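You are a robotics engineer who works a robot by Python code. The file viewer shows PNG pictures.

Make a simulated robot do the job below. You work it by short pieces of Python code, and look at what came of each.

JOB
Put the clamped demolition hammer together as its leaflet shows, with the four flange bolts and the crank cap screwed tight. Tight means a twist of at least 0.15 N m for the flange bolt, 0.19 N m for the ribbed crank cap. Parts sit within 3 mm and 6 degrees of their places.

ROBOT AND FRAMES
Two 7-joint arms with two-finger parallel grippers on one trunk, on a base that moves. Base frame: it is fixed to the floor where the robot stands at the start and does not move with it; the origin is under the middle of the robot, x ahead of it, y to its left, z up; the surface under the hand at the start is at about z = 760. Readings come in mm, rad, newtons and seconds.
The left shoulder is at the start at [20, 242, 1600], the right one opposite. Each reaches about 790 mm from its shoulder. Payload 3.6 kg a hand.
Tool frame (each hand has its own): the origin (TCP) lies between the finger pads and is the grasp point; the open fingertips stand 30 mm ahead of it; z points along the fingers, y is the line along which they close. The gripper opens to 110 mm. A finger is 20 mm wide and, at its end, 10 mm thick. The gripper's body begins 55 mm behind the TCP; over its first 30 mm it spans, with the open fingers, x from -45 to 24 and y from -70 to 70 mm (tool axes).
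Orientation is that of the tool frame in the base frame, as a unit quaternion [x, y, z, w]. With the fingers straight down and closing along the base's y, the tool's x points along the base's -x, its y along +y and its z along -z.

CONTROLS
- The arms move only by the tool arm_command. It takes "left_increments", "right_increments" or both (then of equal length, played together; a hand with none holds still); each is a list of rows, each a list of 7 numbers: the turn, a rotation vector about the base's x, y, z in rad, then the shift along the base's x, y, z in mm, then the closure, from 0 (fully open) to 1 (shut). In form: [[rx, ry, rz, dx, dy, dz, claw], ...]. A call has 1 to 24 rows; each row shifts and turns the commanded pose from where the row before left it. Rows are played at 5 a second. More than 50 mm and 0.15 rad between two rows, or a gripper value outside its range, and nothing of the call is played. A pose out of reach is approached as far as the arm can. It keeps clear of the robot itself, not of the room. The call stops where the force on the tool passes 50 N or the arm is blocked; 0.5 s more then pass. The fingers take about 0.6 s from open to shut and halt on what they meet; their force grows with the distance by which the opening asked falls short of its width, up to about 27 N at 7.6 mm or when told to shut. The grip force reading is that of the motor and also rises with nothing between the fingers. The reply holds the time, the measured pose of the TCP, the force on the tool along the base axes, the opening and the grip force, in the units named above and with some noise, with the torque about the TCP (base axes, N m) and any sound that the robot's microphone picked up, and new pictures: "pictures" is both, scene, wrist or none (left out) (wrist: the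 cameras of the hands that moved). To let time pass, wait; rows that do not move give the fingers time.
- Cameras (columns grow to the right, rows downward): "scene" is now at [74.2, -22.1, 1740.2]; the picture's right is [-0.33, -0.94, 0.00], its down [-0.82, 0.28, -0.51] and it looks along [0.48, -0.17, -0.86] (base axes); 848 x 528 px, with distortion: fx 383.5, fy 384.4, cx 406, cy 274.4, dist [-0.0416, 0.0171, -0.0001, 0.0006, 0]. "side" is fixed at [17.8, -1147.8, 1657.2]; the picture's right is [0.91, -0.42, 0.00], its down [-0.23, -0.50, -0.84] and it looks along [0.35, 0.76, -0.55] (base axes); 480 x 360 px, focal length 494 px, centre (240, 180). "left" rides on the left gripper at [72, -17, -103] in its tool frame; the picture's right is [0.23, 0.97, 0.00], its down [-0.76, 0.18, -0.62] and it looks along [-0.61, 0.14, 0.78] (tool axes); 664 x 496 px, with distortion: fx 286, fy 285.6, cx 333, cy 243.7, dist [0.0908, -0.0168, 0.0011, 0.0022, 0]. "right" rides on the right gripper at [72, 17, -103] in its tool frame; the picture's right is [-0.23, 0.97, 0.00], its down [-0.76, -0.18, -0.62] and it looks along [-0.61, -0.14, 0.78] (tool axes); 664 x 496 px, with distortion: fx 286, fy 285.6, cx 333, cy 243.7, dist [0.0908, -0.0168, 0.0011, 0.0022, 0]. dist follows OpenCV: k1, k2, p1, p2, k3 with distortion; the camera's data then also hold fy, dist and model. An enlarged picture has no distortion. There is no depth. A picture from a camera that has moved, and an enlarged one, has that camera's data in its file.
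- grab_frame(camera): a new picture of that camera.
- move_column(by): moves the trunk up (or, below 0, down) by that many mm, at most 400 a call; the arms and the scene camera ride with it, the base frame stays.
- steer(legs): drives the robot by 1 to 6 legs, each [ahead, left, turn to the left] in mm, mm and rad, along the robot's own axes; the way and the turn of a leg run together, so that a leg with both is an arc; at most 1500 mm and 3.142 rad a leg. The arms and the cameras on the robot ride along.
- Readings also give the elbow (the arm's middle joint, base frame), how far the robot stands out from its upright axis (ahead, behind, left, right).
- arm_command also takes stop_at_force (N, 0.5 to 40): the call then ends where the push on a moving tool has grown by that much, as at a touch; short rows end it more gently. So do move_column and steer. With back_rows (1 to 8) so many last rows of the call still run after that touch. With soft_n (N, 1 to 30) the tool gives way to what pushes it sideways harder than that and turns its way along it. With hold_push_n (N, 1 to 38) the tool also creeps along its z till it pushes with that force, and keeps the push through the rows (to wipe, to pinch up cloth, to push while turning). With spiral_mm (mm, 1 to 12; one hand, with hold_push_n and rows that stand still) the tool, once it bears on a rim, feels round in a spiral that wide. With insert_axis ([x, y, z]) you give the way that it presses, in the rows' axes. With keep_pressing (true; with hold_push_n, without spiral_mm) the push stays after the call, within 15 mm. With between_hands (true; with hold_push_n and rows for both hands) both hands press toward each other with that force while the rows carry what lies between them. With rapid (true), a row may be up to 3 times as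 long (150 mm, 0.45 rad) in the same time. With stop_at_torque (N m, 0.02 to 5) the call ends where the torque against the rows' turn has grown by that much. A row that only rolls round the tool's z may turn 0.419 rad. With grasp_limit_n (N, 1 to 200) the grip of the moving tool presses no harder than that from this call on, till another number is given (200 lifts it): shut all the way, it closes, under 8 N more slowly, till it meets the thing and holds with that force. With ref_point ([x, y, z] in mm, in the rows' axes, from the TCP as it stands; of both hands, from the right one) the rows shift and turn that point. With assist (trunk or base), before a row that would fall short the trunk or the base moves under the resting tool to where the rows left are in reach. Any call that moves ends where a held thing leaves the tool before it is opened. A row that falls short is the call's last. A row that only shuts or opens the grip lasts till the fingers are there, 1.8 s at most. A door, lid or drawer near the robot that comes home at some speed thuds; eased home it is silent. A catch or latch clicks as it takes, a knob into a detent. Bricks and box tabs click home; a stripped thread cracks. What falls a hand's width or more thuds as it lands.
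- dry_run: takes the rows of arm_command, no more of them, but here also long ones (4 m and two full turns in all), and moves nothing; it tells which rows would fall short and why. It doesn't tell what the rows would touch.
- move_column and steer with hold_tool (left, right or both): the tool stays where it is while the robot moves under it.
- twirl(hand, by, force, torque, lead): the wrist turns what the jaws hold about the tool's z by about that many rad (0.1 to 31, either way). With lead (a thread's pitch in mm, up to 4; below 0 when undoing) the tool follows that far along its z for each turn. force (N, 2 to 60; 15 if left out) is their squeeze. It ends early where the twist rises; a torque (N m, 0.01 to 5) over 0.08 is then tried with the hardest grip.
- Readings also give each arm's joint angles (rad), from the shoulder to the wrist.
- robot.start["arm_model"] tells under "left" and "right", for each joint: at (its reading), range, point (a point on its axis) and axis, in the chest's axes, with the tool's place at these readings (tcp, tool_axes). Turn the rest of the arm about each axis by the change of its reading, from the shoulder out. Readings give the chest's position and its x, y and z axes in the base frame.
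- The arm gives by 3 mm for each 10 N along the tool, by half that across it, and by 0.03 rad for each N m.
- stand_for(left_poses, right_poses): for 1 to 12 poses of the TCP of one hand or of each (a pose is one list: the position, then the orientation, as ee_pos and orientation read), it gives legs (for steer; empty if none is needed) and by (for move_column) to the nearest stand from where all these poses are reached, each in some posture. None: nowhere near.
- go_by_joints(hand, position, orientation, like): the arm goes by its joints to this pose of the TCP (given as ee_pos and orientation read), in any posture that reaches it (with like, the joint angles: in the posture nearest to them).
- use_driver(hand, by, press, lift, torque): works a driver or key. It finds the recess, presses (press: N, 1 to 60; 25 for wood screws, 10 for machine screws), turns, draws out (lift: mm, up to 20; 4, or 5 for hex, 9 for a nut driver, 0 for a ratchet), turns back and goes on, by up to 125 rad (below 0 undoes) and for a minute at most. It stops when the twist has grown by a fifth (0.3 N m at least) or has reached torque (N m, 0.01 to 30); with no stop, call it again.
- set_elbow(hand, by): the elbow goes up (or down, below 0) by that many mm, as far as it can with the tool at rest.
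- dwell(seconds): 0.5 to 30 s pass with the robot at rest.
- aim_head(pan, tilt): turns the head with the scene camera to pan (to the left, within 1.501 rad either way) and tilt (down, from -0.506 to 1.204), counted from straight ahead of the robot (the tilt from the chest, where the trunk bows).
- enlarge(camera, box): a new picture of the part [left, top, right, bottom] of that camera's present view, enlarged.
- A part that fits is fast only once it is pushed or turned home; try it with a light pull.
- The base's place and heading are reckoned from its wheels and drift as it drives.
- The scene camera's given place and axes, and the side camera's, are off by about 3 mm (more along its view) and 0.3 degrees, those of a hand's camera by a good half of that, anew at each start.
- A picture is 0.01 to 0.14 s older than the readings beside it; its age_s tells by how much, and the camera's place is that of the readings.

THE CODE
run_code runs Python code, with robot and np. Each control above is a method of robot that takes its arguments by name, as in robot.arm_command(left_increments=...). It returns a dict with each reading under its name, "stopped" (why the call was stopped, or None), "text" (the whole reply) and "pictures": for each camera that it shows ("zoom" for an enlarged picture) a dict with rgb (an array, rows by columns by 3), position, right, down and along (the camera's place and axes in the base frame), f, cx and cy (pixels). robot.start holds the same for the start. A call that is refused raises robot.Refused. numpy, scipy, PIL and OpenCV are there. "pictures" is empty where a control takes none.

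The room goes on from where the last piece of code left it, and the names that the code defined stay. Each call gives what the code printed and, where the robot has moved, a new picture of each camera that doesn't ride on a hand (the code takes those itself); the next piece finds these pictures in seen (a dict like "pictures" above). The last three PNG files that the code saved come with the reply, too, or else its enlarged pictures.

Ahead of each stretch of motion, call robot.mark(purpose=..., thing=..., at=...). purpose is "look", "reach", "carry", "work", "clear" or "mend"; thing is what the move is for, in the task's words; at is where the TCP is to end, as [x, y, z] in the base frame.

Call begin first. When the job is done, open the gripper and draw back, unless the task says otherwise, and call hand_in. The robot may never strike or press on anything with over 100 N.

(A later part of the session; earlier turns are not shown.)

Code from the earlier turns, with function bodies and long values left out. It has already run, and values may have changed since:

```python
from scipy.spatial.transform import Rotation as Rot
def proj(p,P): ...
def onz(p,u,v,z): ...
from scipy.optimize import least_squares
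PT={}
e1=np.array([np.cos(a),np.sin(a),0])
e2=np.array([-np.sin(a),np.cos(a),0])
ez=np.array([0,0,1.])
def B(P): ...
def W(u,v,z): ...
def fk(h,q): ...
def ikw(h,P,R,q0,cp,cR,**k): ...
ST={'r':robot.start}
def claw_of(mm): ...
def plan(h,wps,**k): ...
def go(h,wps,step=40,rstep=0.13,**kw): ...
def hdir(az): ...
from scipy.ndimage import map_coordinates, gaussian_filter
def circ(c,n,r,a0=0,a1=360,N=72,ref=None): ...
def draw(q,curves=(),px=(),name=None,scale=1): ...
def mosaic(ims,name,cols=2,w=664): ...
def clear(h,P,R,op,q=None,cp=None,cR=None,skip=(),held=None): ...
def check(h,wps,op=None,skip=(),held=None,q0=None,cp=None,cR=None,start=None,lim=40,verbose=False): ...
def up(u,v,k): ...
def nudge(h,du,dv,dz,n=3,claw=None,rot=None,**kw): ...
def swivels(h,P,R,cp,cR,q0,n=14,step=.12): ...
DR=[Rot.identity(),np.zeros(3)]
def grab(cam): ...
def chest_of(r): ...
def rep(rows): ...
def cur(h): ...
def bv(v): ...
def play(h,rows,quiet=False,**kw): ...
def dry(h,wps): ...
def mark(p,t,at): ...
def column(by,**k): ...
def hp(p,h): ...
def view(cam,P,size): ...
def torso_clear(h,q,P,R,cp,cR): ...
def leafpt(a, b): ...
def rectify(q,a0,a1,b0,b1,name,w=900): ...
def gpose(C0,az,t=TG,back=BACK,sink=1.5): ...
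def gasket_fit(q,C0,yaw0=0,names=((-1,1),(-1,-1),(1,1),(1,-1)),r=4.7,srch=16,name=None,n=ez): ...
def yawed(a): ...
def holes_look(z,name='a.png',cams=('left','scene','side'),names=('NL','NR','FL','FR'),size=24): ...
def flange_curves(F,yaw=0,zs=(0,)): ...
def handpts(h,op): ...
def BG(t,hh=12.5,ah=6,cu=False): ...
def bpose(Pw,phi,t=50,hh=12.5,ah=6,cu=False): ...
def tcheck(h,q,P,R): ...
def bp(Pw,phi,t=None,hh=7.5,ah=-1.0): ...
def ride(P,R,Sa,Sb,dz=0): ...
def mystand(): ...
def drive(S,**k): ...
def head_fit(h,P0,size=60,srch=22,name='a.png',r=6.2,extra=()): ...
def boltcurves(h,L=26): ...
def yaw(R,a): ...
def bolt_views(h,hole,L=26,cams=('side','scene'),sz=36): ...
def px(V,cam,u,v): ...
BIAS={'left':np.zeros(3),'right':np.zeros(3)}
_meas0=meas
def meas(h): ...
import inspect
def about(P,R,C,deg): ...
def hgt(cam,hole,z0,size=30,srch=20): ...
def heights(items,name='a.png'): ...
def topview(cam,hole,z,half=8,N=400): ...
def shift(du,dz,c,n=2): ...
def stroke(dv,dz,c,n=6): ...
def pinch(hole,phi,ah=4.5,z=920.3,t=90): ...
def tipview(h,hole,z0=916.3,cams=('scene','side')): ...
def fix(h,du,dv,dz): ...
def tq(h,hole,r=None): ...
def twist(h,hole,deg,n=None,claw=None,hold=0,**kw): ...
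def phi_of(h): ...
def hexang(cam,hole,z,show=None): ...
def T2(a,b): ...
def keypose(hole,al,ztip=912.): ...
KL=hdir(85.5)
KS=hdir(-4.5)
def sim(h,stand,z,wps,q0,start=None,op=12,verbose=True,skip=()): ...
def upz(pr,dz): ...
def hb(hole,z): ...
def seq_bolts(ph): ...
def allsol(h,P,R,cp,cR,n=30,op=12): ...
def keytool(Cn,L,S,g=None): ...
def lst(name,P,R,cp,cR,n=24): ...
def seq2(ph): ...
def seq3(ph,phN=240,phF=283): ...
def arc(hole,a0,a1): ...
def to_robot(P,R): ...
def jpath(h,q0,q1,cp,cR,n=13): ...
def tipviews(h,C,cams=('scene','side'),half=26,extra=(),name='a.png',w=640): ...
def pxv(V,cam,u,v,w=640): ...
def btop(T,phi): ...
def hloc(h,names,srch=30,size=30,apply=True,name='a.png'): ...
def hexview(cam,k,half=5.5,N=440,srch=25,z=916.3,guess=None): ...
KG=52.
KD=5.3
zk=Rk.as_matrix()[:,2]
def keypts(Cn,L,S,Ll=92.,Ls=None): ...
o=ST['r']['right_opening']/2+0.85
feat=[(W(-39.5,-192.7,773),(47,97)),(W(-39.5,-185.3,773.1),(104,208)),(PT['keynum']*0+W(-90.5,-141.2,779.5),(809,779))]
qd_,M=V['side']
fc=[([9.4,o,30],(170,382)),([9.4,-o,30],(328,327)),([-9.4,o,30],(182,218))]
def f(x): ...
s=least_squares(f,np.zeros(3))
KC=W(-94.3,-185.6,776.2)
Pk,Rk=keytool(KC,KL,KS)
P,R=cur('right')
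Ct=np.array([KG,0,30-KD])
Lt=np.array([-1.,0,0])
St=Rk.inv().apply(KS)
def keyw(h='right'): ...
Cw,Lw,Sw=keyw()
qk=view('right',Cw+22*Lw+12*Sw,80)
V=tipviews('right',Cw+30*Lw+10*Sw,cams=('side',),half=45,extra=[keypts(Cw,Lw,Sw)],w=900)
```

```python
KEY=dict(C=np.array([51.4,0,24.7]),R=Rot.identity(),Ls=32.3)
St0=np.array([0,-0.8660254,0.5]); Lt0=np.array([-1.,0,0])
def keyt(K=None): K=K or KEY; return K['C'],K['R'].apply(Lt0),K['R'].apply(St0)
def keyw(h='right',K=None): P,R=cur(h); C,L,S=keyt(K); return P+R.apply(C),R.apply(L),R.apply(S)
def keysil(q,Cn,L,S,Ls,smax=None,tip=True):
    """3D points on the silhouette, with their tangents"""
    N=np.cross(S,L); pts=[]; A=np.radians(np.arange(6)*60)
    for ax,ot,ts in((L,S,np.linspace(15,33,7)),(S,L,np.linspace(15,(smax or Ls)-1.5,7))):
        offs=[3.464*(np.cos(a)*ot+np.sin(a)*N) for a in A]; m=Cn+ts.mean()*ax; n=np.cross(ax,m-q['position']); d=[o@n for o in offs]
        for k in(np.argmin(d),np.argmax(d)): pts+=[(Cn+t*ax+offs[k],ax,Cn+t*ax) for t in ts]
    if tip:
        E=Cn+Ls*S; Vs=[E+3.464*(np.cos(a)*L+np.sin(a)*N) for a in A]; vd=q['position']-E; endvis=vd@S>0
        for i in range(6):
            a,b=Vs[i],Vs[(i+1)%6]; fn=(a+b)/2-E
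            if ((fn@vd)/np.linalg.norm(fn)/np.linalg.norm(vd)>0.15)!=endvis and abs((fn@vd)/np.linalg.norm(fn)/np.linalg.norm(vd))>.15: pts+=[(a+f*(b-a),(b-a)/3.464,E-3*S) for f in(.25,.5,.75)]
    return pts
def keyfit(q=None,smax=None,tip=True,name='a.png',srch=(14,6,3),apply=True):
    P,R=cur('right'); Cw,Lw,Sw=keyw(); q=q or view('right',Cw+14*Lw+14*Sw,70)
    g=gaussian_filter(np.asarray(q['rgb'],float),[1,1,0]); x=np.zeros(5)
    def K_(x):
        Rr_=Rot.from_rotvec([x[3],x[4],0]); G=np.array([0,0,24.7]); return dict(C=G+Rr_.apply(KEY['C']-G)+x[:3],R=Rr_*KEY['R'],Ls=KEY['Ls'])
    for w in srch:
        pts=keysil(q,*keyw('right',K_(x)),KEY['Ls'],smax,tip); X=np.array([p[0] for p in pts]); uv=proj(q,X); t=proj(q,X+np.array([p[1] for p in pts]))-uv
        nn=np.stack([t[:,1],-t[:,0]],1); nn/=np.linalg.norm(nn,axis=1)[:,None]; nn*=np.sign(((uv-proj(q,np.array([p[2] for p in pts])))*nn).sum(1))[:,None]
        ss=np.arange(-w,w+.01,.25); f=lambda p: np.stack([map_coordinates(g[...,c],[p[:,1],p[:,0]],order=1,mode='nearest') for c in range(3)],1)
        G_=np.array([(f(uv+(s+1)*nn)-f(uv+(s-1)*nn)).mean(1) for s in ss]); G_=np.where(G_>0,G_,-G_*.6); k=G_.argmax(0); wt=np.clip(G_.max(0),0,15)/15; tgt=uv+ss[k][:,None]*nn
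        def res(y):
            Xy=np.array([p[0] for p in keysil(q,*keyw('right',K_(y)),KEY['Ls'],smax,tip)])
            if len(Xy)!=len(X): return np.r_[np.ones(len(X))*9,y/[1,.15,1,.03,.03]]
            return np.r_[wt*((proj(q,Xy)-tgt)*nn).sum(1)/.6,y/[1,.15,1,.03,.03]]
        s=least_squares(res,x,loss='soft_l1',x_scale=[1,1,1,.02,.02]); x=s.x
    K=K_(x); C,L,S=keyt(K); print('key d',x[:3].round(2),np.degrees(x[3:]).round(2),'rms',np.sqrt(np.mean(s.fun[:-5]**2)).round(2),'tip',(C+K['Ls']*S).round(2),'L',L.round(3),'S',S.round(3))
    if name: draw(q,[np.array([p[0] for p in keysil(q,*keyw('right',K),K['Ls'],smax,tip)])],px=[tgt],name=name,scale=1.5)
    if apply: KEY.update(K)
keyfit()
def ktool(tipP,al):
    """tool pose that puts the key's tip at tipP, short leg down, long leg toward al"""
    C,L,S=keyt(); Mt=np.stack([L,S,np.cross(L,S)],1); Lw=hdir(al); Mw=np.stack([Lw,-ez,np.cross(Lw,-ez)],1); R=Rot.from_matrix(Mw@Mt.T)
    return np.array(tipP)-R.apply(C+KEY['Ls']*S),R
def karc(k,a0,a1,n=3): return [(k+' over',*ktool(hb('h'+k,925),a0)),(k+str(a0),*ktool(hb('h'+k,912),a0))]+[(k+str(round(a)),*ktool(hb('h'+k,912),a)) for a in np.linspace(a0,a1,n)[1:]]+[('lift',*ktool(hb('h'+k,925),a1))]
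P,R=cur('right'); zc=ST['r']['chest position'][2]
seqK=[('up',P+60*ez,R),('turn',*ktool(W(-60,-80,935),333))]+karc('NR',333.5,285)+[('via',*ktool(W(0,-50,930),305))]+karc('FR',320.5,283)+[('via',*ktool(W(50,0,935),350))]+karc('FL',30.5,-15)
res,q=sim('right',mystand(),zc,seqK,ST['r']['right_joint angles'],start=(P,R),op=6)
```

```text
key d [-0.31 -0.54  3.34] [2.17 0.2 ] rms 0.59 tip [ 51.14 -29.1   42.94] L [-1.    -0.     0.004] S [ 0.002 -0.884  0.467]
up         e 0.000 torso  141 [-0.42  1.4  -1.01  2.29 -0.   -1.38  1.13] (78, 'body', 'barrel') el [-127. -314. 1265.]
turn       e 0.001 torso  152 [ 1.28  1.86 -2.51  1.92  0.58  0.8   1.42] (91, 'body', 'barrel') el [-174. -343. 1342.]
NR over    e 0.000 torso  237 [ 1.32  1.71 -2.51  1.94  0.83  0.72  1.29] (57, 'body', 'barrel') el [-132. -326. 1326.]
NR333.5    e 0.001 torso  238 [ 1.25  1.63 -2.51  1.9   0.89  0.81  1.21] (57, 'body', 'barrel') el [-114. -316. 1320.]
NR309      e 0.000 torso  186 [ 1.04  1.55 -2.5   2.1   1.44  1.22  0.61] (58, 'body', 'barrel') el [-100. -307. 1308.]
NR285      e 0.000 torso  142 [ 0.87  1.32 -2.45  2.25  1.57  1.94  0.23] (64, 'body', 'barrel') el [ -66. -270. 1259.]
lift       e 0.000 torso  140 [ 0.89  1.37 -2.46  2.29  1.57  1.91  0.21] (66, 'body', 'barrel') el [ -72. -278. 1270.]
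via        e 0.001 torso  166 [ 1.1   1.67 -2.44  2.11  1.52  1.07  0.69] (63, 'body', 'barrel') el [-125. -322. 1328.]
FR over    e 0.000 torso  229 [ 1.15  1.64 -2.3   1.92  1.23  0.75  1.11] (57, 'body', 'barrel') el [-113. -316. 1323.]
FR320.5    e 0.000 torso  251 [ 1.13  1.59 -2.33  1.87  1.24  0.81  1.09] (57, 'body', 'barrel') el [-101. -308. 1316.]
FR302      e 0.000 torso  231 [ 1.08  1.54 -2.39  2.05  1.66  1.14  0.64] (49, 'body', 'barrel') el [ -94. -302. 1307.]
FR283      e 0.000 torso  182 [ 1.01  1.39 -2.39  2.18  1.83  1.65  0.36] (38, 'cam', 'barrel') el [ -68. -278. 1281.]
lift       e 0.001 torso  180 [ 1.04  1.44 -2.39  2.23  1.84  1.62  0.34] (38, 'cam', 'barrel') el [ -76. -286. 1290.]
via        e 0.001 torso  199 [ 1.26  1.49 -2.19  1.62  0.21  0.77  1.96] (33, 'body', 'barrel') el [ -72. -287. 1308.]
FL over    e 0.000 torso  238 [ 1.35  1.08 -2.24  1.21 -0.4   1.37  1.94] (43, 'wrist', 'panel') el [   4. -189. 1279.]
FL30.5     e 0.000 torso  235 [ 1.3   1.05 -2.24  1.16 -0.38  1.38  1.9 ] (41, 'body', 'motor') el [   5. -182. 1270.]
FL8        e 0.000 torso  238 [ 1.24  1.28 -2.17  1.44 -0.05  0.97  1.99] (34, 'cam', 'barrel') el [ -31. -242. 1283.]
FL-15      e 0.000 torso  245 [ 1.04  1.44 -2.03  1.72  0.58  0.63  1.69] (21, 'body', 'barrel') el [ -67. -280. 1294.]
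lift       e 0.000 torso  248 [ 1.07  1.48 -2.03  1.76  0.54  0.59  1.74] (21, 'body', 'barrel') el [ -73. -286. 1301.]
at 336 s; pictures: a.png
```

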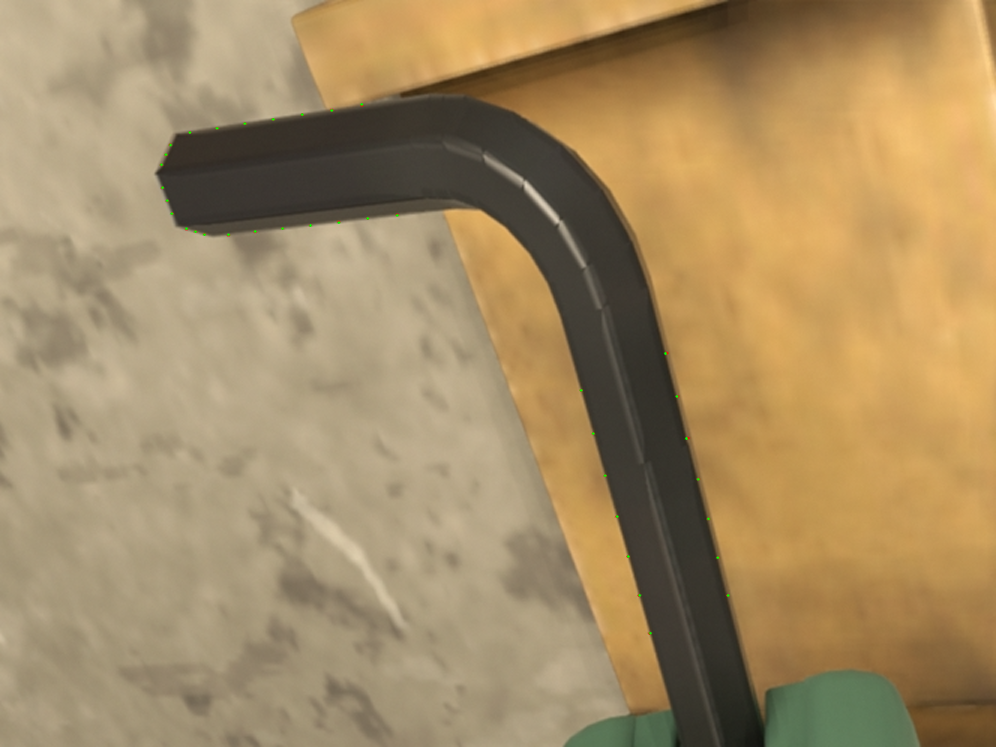

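```python
KEY=dict(C=np.array([51.4,0,24.7]),R=Rot.identity(),Ls=32.3,r=3.39)
src=inspect.getsource(keysil).replace('3.464','KEY["r"]'); exec(src)
def keyfit(q=None,smax=None,tip=True,name='a.png',srch=(14,6,3),apply=True,sd=(1,.15,.25,.01,.03),fr=False):
    P,R=cur('right'); Cw,Lw,Sw=keyw(); q=q or view('right',Cw+14*Lw+14*Sw,70)
    g=gaussian_filter(np.asarray(q['rgb'],float),[1,1,0]); x=np.zeros(5); sd=np.array(sd)
    def K_(x):
        Rr_=Rot.from_rotvec([x[3],x[4],0]); G=np.array([0,0,24.7]); return dict(C=G+Rr_.apply(KEY['C']-G)+x[:3],R=Rr_*KEY['R'],Ls=KEY['Ls'])
    for w in srch:
        pts=keysil(q,*keyw('right',K_(x)),KEY['Ls'],smax,tip); X=np.array([p[0] for p in pts]); uv=proj(q,X); t=proj(q,X+np.array([p[1] for p in pts]))-uv
        nn=np.stack([t[:,1],-t[:,0]],1); nn/=np.linalg.norm(nn,axis=1)[:,None]; nn*=np.sign(((uv-proj(q,np.array([p[2] for p in pts])))*nn).sum(1))[:,None]
        ss=np.arange(-w,w+.01,.25); f=lambda p: np.stack([map_coordinates(g[...,c],[p[:,1],p[:,0]],order=1,mode='nearest') for c in range(3)],1)
        G_=np.array([(f(uv+(s+1)*nn)-f(uv+(s-1)*nn)).mean(1) for s in ss]); G_=np.where(G_>0,G_,-G_*.6); k=G_.argmax(0); wt=np.clip(G_.max(0),0,15)/15; tgt=uv+ss[k][:,None]*nn
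        def res(y):
            Xy=np.array([p[0] for p in keysil(q,*keyw('right',K_(y)),KEY['Ls'],smax,tip)])
            if len(Xy)!=len(X): return np.r_[np.ones(len(X))*9,y[:5]/sd]
            d=wt*(((proj(q,Xy)-tgt)*nn).sum(1)+y[5])/2.; return np.r_[np.sign(d)*np.sqrt(2*(np.sqrt(1+(d*3)**2)-1))/3,y[:5]/sd]
        s=least_squares(res,np.r_[x,0],x_scale=[1,1,1,.02,.02,1]); x=s.x[:5]
    K=K_(x); C,L,S=keyt(K); print('key d',x[:3].round(2),np.degrees(x[3:]).round(2),'edge',s.x[5].round(2),'rms',(2*np.sqrt(np.mean(s.fun[:-5]**2))).round(2),'tip',(C+K['Ls']*S).round(2),'L',L.round(3),'S',S.round(3))
    if name: draw(q,[np.array([p[0] for p in keysil(q,*keyw('right',K),K['Ls'],smax,tip)])],px=[tgt],name=name,scale=1.5)
    if apply: KEY.update(K)
keyfit()
P,R=cur('right')
wps=[(P+50*ez,R,1.),(*ktool(W(-62,-75,938),333.5),1.),(*ktool(hb('hNR',924),333.5),1.,2)]
C_,L_,S_=keyt(); heldk=np.array([C_,C_+KEY['Ls']*S_,C_+92*L_])
check('right',wps,op=6,held=heldk,verbose=True); rows=plan('right',wps,step=36,rstep=.13); print(len(rows)); dry('right',wps+[(*ktool(hb('hNR',912),a),1.) for a in(333.5,310,285)])
```

```text
key d [ 0.13 -0.07 -0.05] [0.57 0.38] edge -0.31 rms 0.51 tip [ 51.64 -28.2   40.17] L [-1.    -0.     0.007] S [ 0.003 -0.871  0.491]
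0 [-103.3 -132.3  852.3] [-0.38  1.29 -1.03  2.13 -0.05 -1.31  1.07] el [-144. -310. 1233.] 
4 [ -95.3 -130.8  892.9] [-0.41  1.49 -0.99  2.28 -0.02 -1.15  1.28] el [-114. -311. 1289.] 
8 [ -82.2 -128.2  909.7] [-0.4   1.66 -0.98  2.26 -0.18 -0.77  1.68] el [ -92. -303. 1336.] 
12 [ -69.1 -125.6  926.5] [-0.25  1.75 -1.13  2.2  -0.68 -0.47  2.37] el [ -88. -299. 1366.] 
16 [ -56.  -123.1  943.4] [ 1.48  1.99 -2.51  2.11 -1.29  0.16  2.74] el [-213. -352. 1332.] 
20 [ -43.  -120.5  960.2] [ 1.48  2.   -2.51  2.03 -0.13  0.33  1.85] el [-215. -352. 1333.] 
24 [ -29.9 -117.9  977. ] [ 1.38  1.92 -2.51  1.97  0.42  0.59  1.54] el [-193. -348. 1339.] 
28 [  3.4 -75.3 968.5] [ 1.33  1.71 -2.51  1.95  0.85  0.67  1.3 ] el [-133. -326. 1325.] 
ik err 0.001 q [ 1.33  1.71 -2.51  1.95  0.85  0.67  1.3 ]
   ('fing', 'barrel') (13.8, [3.0, -75.0, 968.0])
   ('held', 'barrel') (16.3, [3.0, -75.0, 968.0])
   ('held', 'house') (31.0, [3.0, -75.0, 968.0])
   ('fing', 'key') (39.7, [-103.0, -132.0, 852.0])
23
11 every row is in reach
at 336 s; pictures: scene, side, a.png
```

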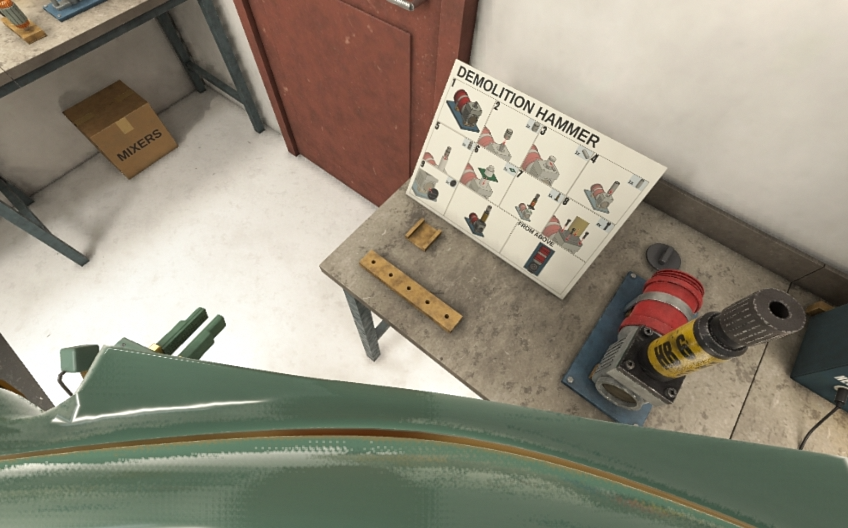

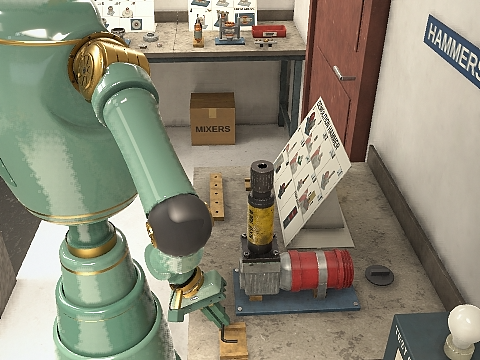

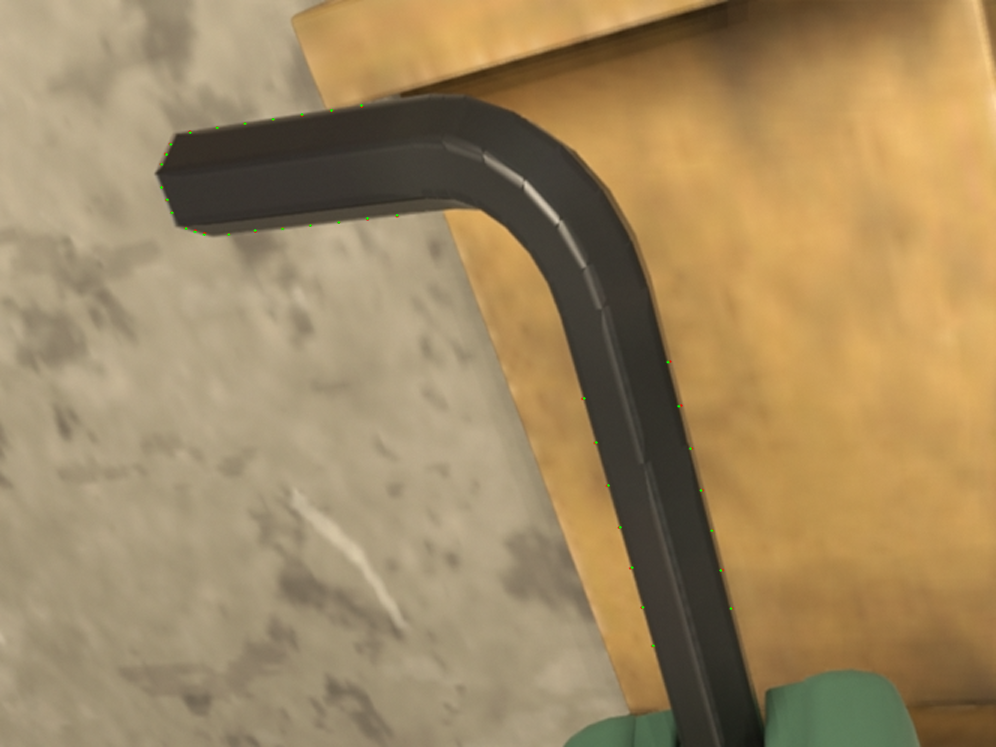

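```python
cp,cR=chest_of(ST['r']); q0=np.array(ST['r']['right_joint angles'])
def simq(h,wps,q,start,cp,cR,op=6,held=None,verbose=True):
    P,R=start; lim=np.array(robot.start['arm_model'][h]['range']); out=[]
    for name,P1,R1 in wps:
        n=int(max(np.linalg.norm(P1-P)/20,(R1*R.inv()).magnitude()/.09,1))+1; em=0; tc=1e9; cl=(1e9,); mg=9; st=0
        for f in np.linspace(0,1,n+1)[1:]:
            Pp=P+f*(P1-P); Rp=Rot.from_rotvec(f*(R1*R.inv()).as_rotvec())*R; qn,e=ikw(h,Pp,Rp,q,cp,cR); st=max(st,np.abs(qn-q).max()); q=qn; em=max(em,e); tc=min(tc,torso_clear(h,q,Pp,Rp,cp,cR)); mg=min(mg,(q-lim[:,0]).min(),(lim[:,1]-q).min())
            if verbose: cl=min(cl,min(x for x in clear(h,Pp,Rp,op,q,cp,cR,held=held) if x[1] not in('fing','held')))
        P,R=P1,R1; out.append((em,tc,mg,st))
        if verbose: print('%-9s e %.3f torso %4.0f mg %.2f st %.2f'%(name,em,tc,mg,st),q.round(2),(round(cl[0]),)+cl[1:])
    return np.array(out),q
Pt,Rt=ktool(W(-55,-62,935),333.5)
seqK=karc('NR',333.5,285)+[('via',*ktool(W(0,-50,930),305))]+karc('FR',320.5,283)+[('via',*ktool(W(50,0,935),350))]+karc('FL',30.5,-15)
SW=swivels('right',Pt,Rt,cp,cR,np.array([1.3,1.75,-2.45,1.95,0.75,0.65,1.35]),n=16,step=.12)
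for qs_ in sorted(SW,key=lambda q:q[2])[::2]:
    o,q=simq('right',seqK,qs_,(Pt,Rt),cp,cR,verbose=False); print(qs_.round(2),'e %.3f mg %.2f st %.2f'%(o[:,0].max(),o[:,2].min(),o[:,3].max()),'end',q.round(2),np.round(jpath('right',q0,qs_,cp,cR)))
```

```text
[ 1.34  1.85 -2.51  1.97  0.63  0.67  1.44] e 0.001 mg 0.06 st 0.25 end [ 1.06  1.48 -2.    1.77  0.53  0.54  1.78] [ 12.   7. 153.]
[ 1.09  1.78 -2.34  1.97  0.75  0.76  1.31] e 0.001 mg 0.06 st 0.25 end [ 1.06  1.48 -2.    1.77  0.53  0.54  1.78] [ 29.  11. 153.]
[ 0.74  1.73 -2.05  1.97  0.83  0.84  1.21] e 0.000 mg 0.21 st 0.26 end [ 0.76  1.49 -1.68  1.77  0.47  0.52  1.84] [ 51.  14. 153.]
[ 0.39  1.72 -1.74  1.97  0.88  0.9   1.15] e 0.000 mg 0.21 st 0.27 end [ 0.41  1.48 -1.3   1.77  0.39  0.5   1.91] [ 64.  15. 153.]
[ 0.04  1.71 -1.43  1.97  0.92  0.96  1.1 ] e 0.000 mg 0.21 st 0.28 end [ 0.03  1.46 -0.88  1.77  0.27  0.48  2.02] [ 72.  15. 153.]
[-0.32  1.73 -1.12  1.97  0.95  1.03  1.06] e 0.000 mg 0.21 st 0.31 end [-0.34  1.4  -0.45  1.77  0.01  0.45  2.24] [ 78.  15. 153.]
[-0.67  1.77 -0.83  1.97  0.99  1.13  0.99] e 0.001 mg 0.21 st 0.38 end [-0.48  1.32 -0.24  1.77 -0.29  0.45  2.49] [ 85.  14. 153.]
[-1.02  1.88 -0.59  1.97  1.04  1.29  0.9 ] e 0.508 mg 0.06 st 0.60 end [-1.09  1.63  0.16  1.81  0.78  0.46  1.57] [ 99.  13. 153.]
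at 336 s; pictures: none, as the robot has not moved
```

```python
P,R=cur('right')
qa,e=ikw('right',P+55*ez,R,q0,cp,cR); qb_,e=ikw('right',Pt,Rt,np.array([-0.1,1.71,-1.3,1.97,0.93,0.98,1.08]),cp,cR); print(qa.round(2),qb_.round(2))
def fkw(h,q): p,rm=fk(h,q)[:2]; return cp+cR@p,Rot.from_matrix(cR@rm)
wps=[(P+45*ez,R,1.)]+[(*fkw('right',qa+f*(qb_-qa)),1.) for f in np.linspace(0,1,7)[1:]]+[(*ktool(hb('hNR',923),333.5),1.,3)]
check('right',wps,op=6,held=heldk,verbose=True,lim=50); rows=plan('right',wps,step=36,rstep=.135); print(len(rows),robot.dry_run(right_increments=rep(rows[:24]))['text'])
```

```text
[-0.42  1.39 -1.01  2.27 -0.01 -1.37  1.12] [-0.1   1.72 -1.31  1.97  0.93  0.99  1.09]
0 [-103.3 -132.3  852.2] [-0.38  1.29 -1.03  2.13 -0.05 -1.3   1.07] el [-144. -310. 1233.] 
4 [-130.9 -137.   867.3] [-0.4   1.42 -1.02  2.23  0.09 -1.12  1.12] el [-125. -313. 1268.] 
8 [-164.2 -135.5  860.5] [-0.39  1.48 -1.03  2.19  0.24 -0.74  1.12] el [-115. -312. 1286.] 
12 [-178.4 -122.6  868.5] [-0.38  1.53 -1.03  2.14  0.39 -0.35  1.12] el [-108. -310. 1301.] 
16 [-165.8 -104.4  888.7] [-0.17  1.59 -1.24  2.09  0.65  0.03  0.99] el [-102. -308. 1317.] 
20 [-126.1  -91.4  916.9] [-0.19  1.64 -1.23  2.04  0.7   0.4   1.08] el [ -98. -307. 1333.] 
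24 [-67.4 -93.3 951.3] [-0.16  1.69 -1.26  1.99  0.83  0.76  1.08] el [ -96. -306. 1348.] 
28 [-10.9 -94.1 975.3] [-0.12  1.7  -1.25  1.96  0.96  0.94  1.1 ] el [ -96. -305. 1351.] 
ik err 0.001 q [-0.09  1.65 -1.2   1.95  1.    0.84  1.13]
   ('fing', 'barrel') (13.8, [3.0, -75.0, 968.0])
   ('held', 'barrel') (15.3, [3.0, -75.0, 968.0])
   ('held', 'house') (30.0, [3.0, -75.0, 968.0])
   ('fing', 'key') (39.7, [-103.0, -132.0, 852.0])
   ('fing', 'house') (47.5, [-84.0, -90.0, 942.0])
   ('held', 'key') (49.7, [-141.0, -139.0, 863.0])
24 every row is in reach
at 336 s; pictures: scene, side
```

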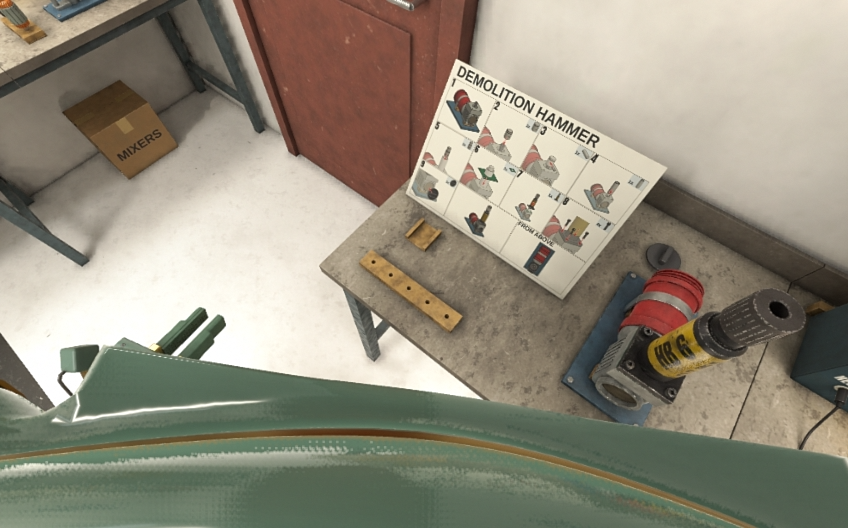

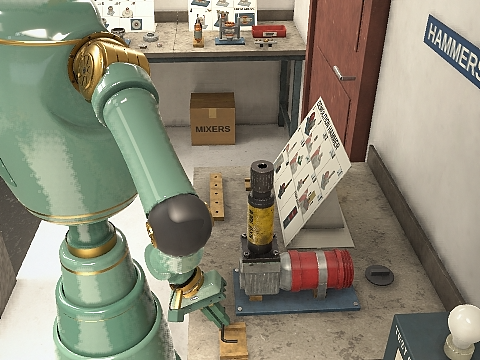

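```python
mark('carry','hex key',ktool(hb('hNR',912),333.5)[0]); BIAS['right']=-1.2*e1-0.3*e2-1.0*ez
r=play('right',rows)
keyfit(name='c.png',smax=26,tip=False,apply=False)
def keyview(k,cams=('right','scene','side'),half=13,zc=919):
    Cw,Lw,Sw=keyw(); Tp=Cw+KEY['Ls']*Sw; N=np.cross(Sw,Lw); print('tip',B(Tp),'alpha',round(np.degrees(np.arctan2(Lw@e2,Lw@e1))%360,1),'S',bv(Sw).round(3))
    hexp=[Tp-t*Sw+KEY['r']*(np.cos(a)*Lw+np.sin(a)*N) for a in np.radians(np.arange(6)*60) for t in(0,)]
    return tipviews('right',hb('h'+k,zc),cams=cams,half=half,extra=[hexp,circ(PT['t'+k],ez,6.3,N=24)])
V=keyview('NR')
g=hp(grab('right'),'right'); draw(g,[PT[n] for n in('tNR','tNL','tFL','tFR','boltL','boltR')],name='b.png',scale=1.5)
```

```text
right t 341.4 B [  4.8 -75.2 967.3] z [ 0.395  0.776 -0.491] x [-0.892  0.451 -0.004] Fb [-0.5  0.2 -0.5] Tb [ 0.03  0.   -0.02] open 5.4 grip 27.2 q [-0.25  1.66 -1.04  1.94  1.    0.85  1.12] el [ -92. -300. 1338.] 
key d [0.15 0.03 0.01] [0.15 0.12] edge 0.22 rms 0.92 tip [ 51.82 -28.21  40.  ] L [-1.    -0.     0.009] S [ 0.004 -0.872  0.489]
tip [-31.5 -33.1 922.8] alpha 333.5 S [ 0.001 -0.001 -1.   ]
at 341 s; pictures: scene, side, c.png, a.png, b.png
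```

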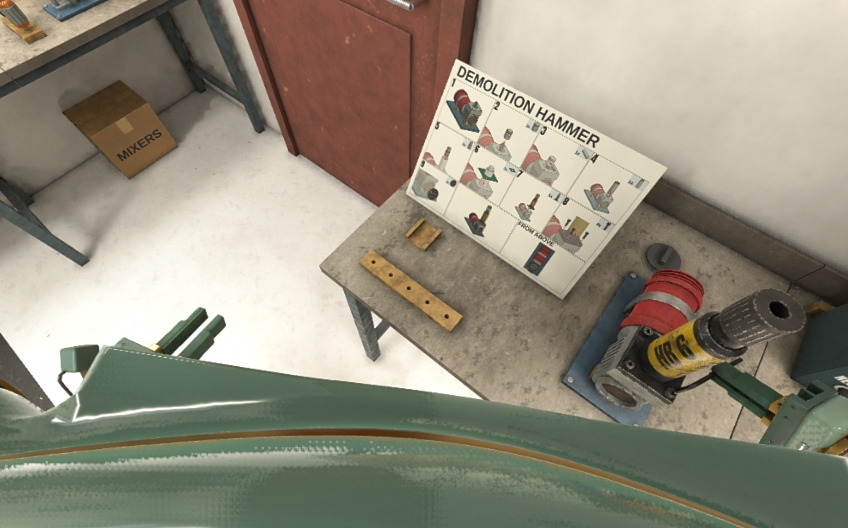

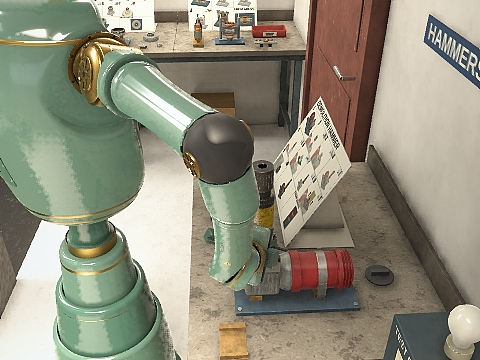

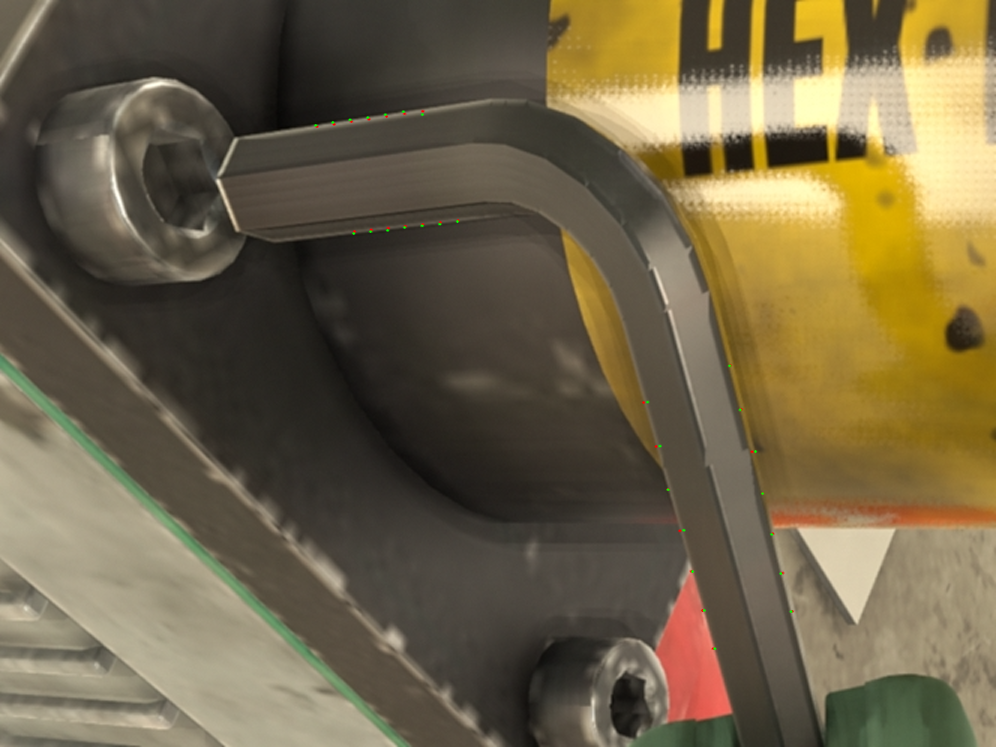

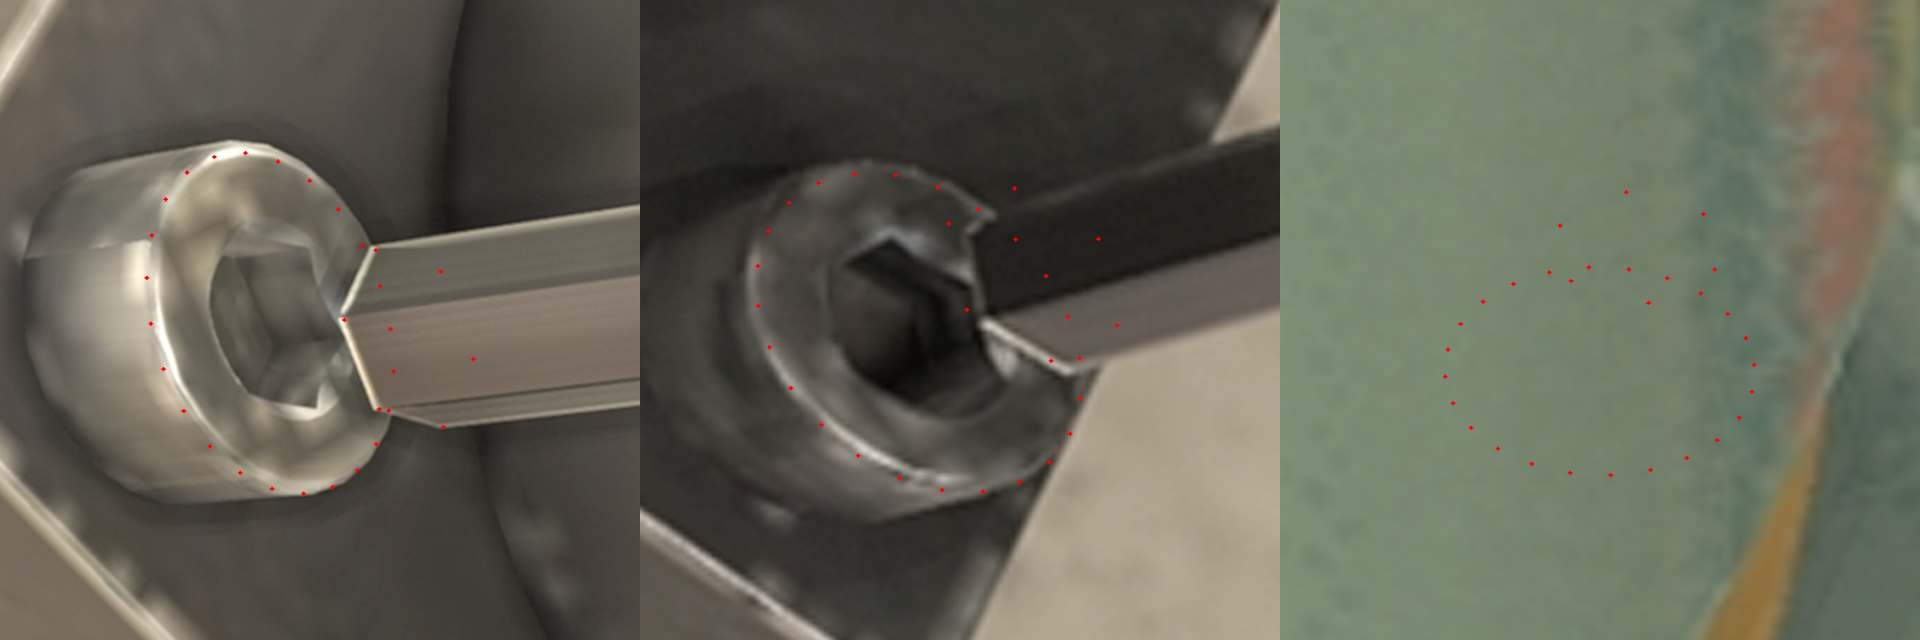

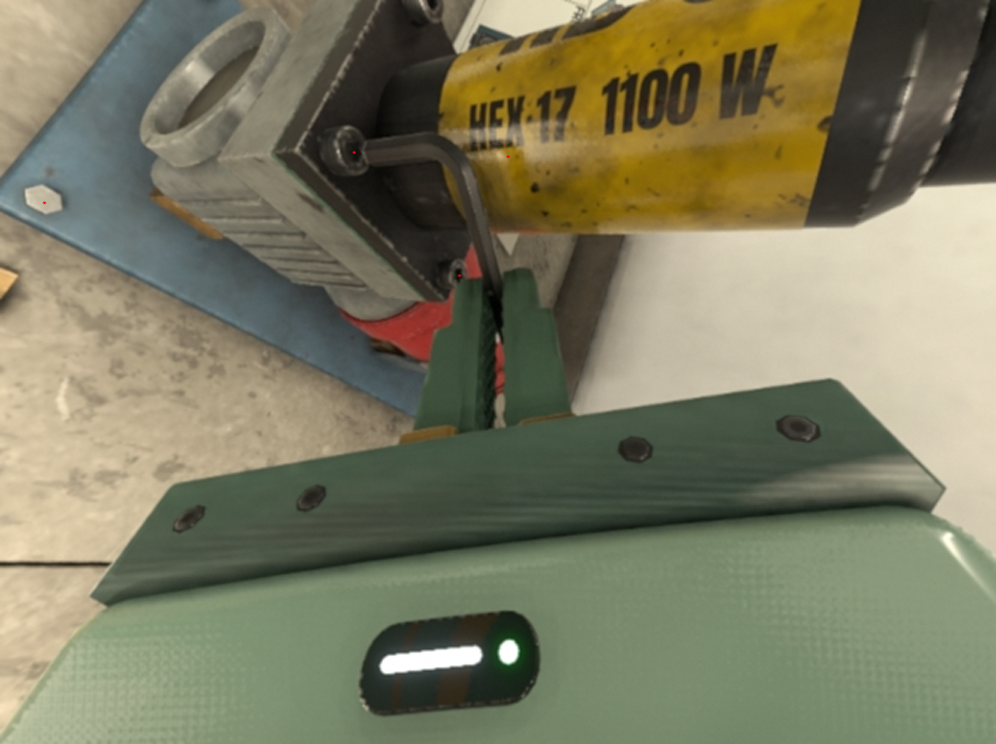

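```python
def relsolve(V,k,offs,prior=1.5):
    """offs: cam -> (tip px offset, head px offset) against the drawn dots"""
    Cw,Lw,Sw=keyw(); Tp=Cw+KEY['Ls']*Sw; A=[];b=[]
    for cam,(ot,oh) in offs.items():
        q,M=V[cam]; J=np.stack([(proj(q,Tp+d)-proj(q,Tp))*M[0,0] for d in(e1,e2,ez)],1); A.append(J/3); b.append((np.array(ot)-np.array(oh))/3)
    A=np.vstack(A+[np.eye(3)/prior]); b=np.concatenate(b+[np.zeros(3)]); x=np.linalg.lstsq(A,b,rcond=None)[0]
    rel=B(Tp)+x-B(PT['t'+k]); print('correction',x.round(2),'res',(A@x-b)[:-3].round(1),'sd',np.sqrt(np.diag(np.linalg.inv(A.T@A))).round(2),'tip-head',rel.round(2)); return x,rel
x,rel=relsolve(V,'NR',{'right':((-2,-2),(4,-5)),'scene':((19,14),(-5,-9))})
mosaic([hexview('right','NR',guess=333.5),hexview('scene','NR',guess=333.5)],'b.png',2,w=600)
```

```text
correction [-0.59 -0.82  0.64] res [-0.2 -0.1  0.1 -0.3] sd [0.11 0.08 0.15] tip-head [ 0.91 -0.72  7.14]
at 341 s; pictures: b.png
```

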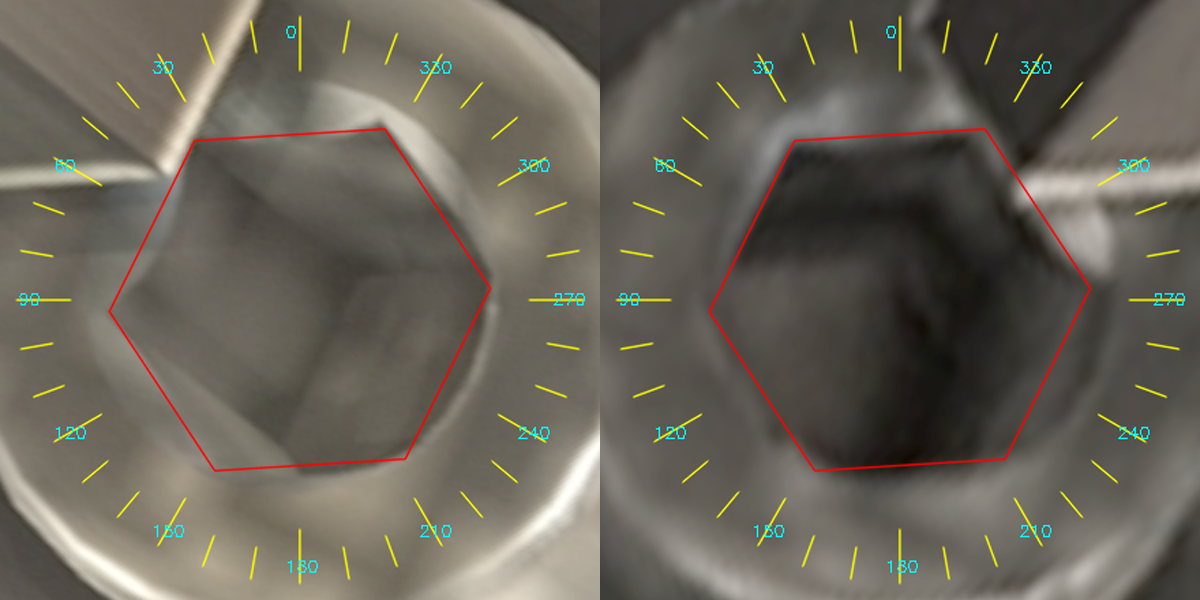

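```python
fix('right',*x)
r=nudge('right',-rel[0],-rel[1],1.6-rel[2],3)
V=keyview('NR',cams=('right','scene'),half=10,zc=917)
```

```text
BIAS [-2.318 -1.151 -0.311]
right t 342.2 B [  3.2 -75.4 962.4] z [ 0.395  0.776 -0.492] x [-0.893  0.451 -0.005] Fb [0.3 0.6 0.2] Tb [-0.02  0.03  0.02] open 5.4 grip 26.9 q [-0.25  1.64 -1.04  1.93  1.    0.84  1.13] el [ -93. -305. 1333.] 
tip [-33.1 -33.4 917.8] alpha 333.5 S [ 0.002 -0.001 -1.   ]
at 342 s; pictures: scene, side, a.png
```

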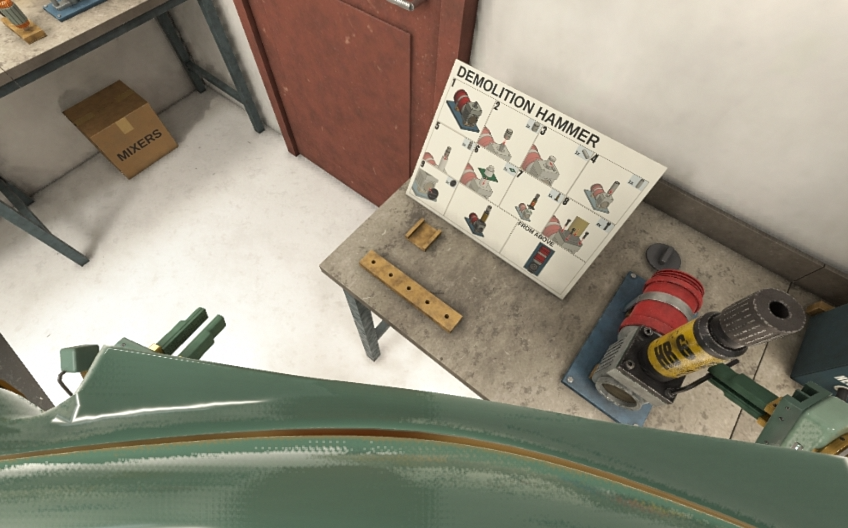

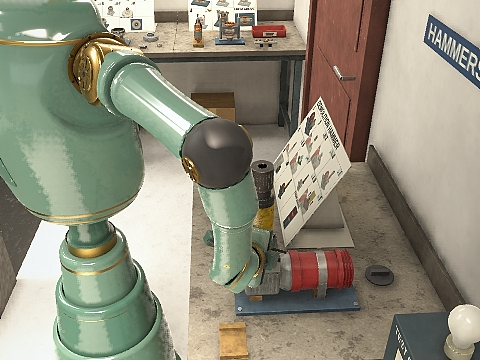

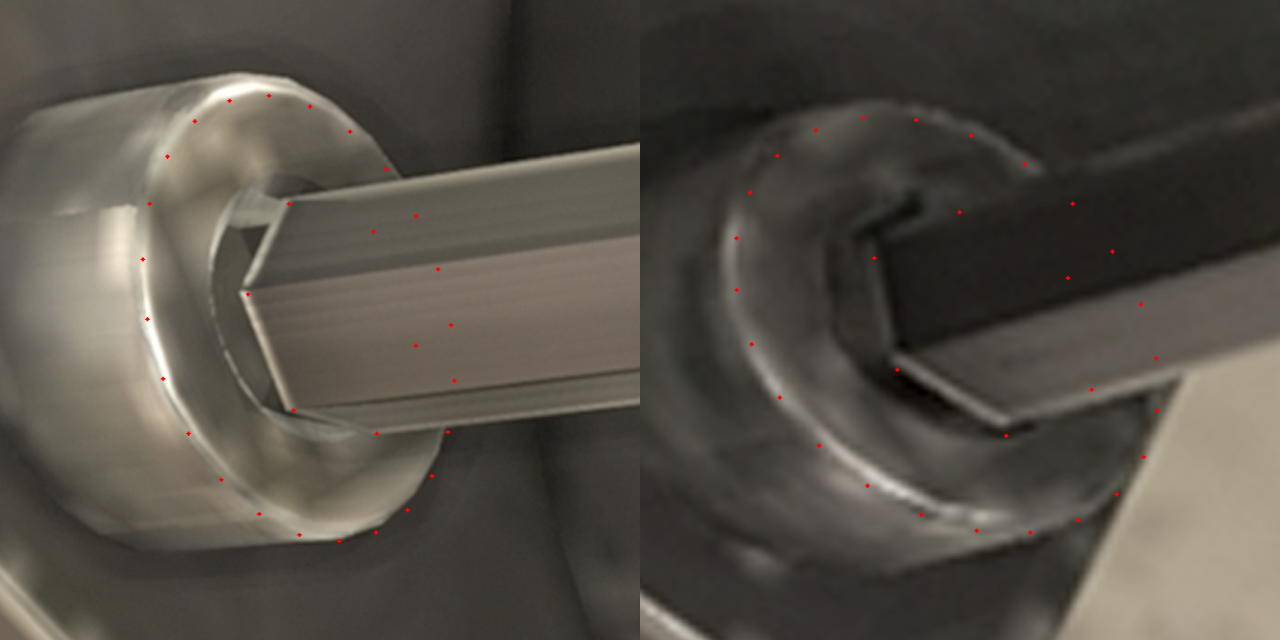

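```python
x,rel=relsolve(V,'NR',{'right':((-3,-2),(-5,-11)),'scene':((0,-14),(-7,-9))}); fix('right',*x)
mark('carry','hex key',ktool(hb('hNR',912),333.5)[0])
rows=[[0,0,0,*map(float,-rel[0]*e1-rel[1]*e2-0.3*ez),1.]]+[[0,0,0,0,0,-0.9,1.]]*8
r=play('right',rows,stop_at_force=2.5)
V=keyview('NR',cams=('right','scene'),half=10,zc=917)
```

```text
correction [ 0.26 -0.12 -0.04] res [ 0.3  0.2 -0.3  0.4] sd [0.09 0.06 0.12] tip-head [ 0.16 -0.32  1.46]
BIAS [-1.614 -0.767 -0.313]
right t 344.4 B [  2.9 -76.5 956.5] z [ 0.394  0.777 -0.491] x [-0.893  0.45  -0.006] Fb [-0.   0.9  1.3] Tb [ 0.05 -0.   -0.01] open 5.4 grip 27.1 q [-0.25  1.62 -1.04  1.91  0.99  0.84  1.14] el [ -96. -304. 1326.] STOP stopped in row 9 (right hand): the force on the tool changed by as much as was asked; the commanded pose now lies on the row's line, as far along as the tool got
tip [-33.5 -34.5 911.9] alpha 333.6 S [ 0.002 -0.001 -1.   ]
at 344 s; pictures: scene, side, a.png
```

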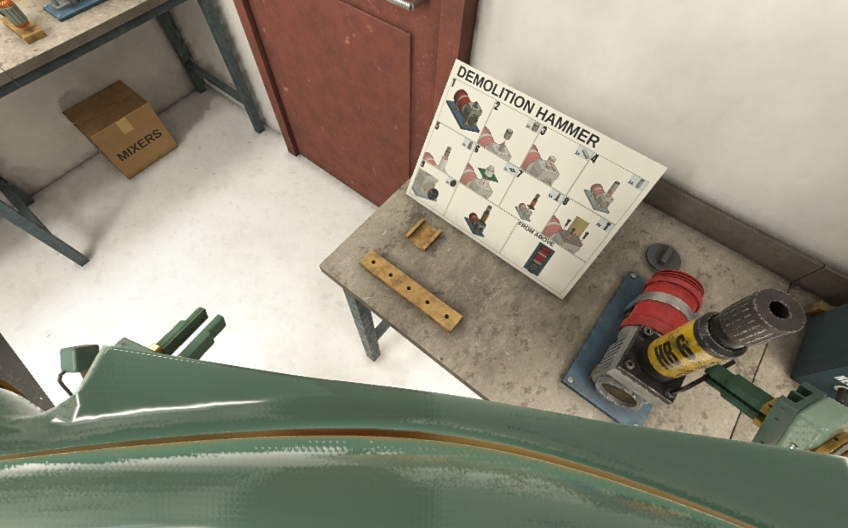

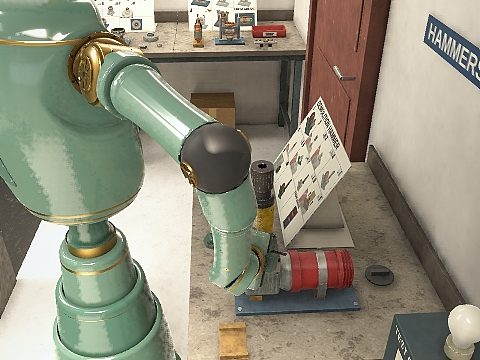

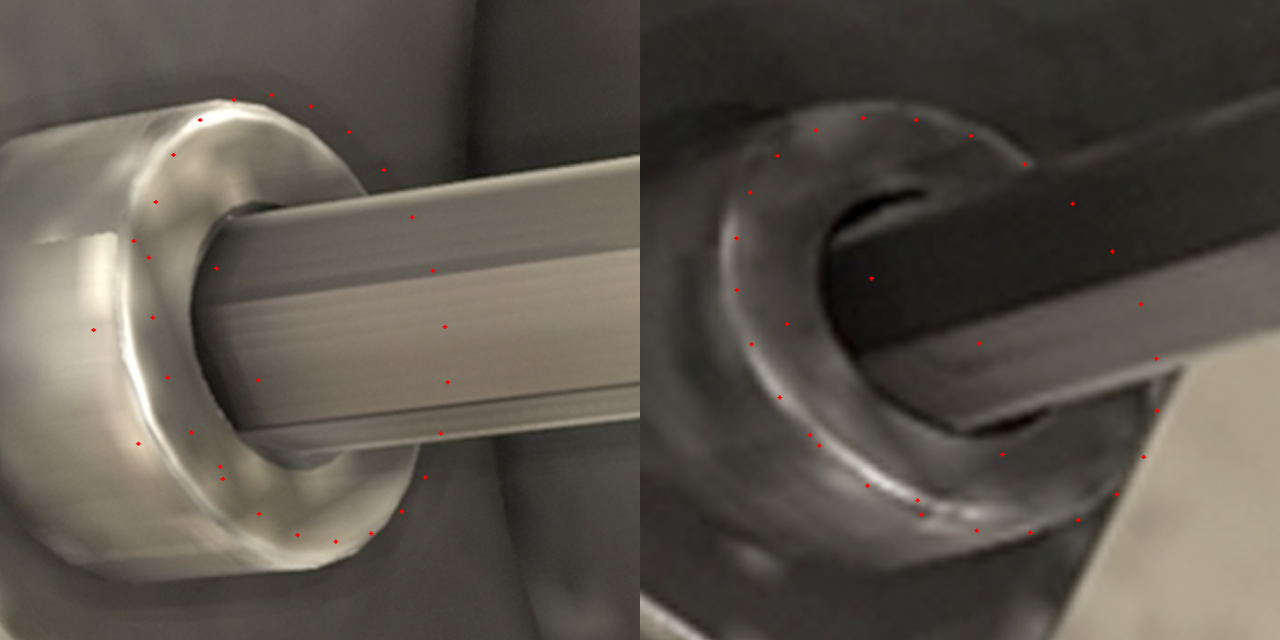

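```python
def keyaxis(): Cw,Lw,Sw=keyw(); return Cw+(KEY['Ls']-2)*Sw
def kal(): Lw=keyw()[1]; return np.degrees(np.arctan2(Lw@e2,Lw@e1))%360
def keytq(r=None):
    r=r or ST['r']; P,R=cur('right'); F=DR[0].apply(r.get('right_mean force',r['right_wrist_force'])); T=DR[0].apply(r['right_ft_torque'])
    return T+np.cross((P-keyaxis())/1000,F)
def kturn(deg,n=None,hold=2,dz=0,**kw):
    C=keyaxis(); rows=twist('right',C,deg,n=n or int(np.ceil(abs(deg)/4)),hold=hold)
    for w in rows[:len(rows)-hold]: w[5]+=dz/(len(rows)-hold)
    r=play('right',rows,quiet=True,**kw); T=keytq(r); print('alpha %.1f twist %.3f'%(kal(),T[2]),'Txy',bv(T)[:2].round(2),'F',bv(r.get('right_mean force',r['right_wrist_force'])).round(1),'open',r['right_opening'],r['stopped']); return r
mark('work','flange bolt',ktool(hb('hNR',912),300)[0])
r=kturn(-15)
keyfit(name='c.png',smax=24,tip=False,apply=False)
```

```text
alpha 318.6 twist 0.285 Txy [-0.05  0.04] F [2.1 1.6 0.2] open 5.3 None
key d [ 0.13 -0.1  -0.04] [0.16 0.97] edge 0.53 rms 0.91 tip [ 52.03 -28.34  39.17] L [-1.    -0.     0.024] S [ 0.012 -0.872  0.489]
at 346 s; pictures: scene, side, c.png
```

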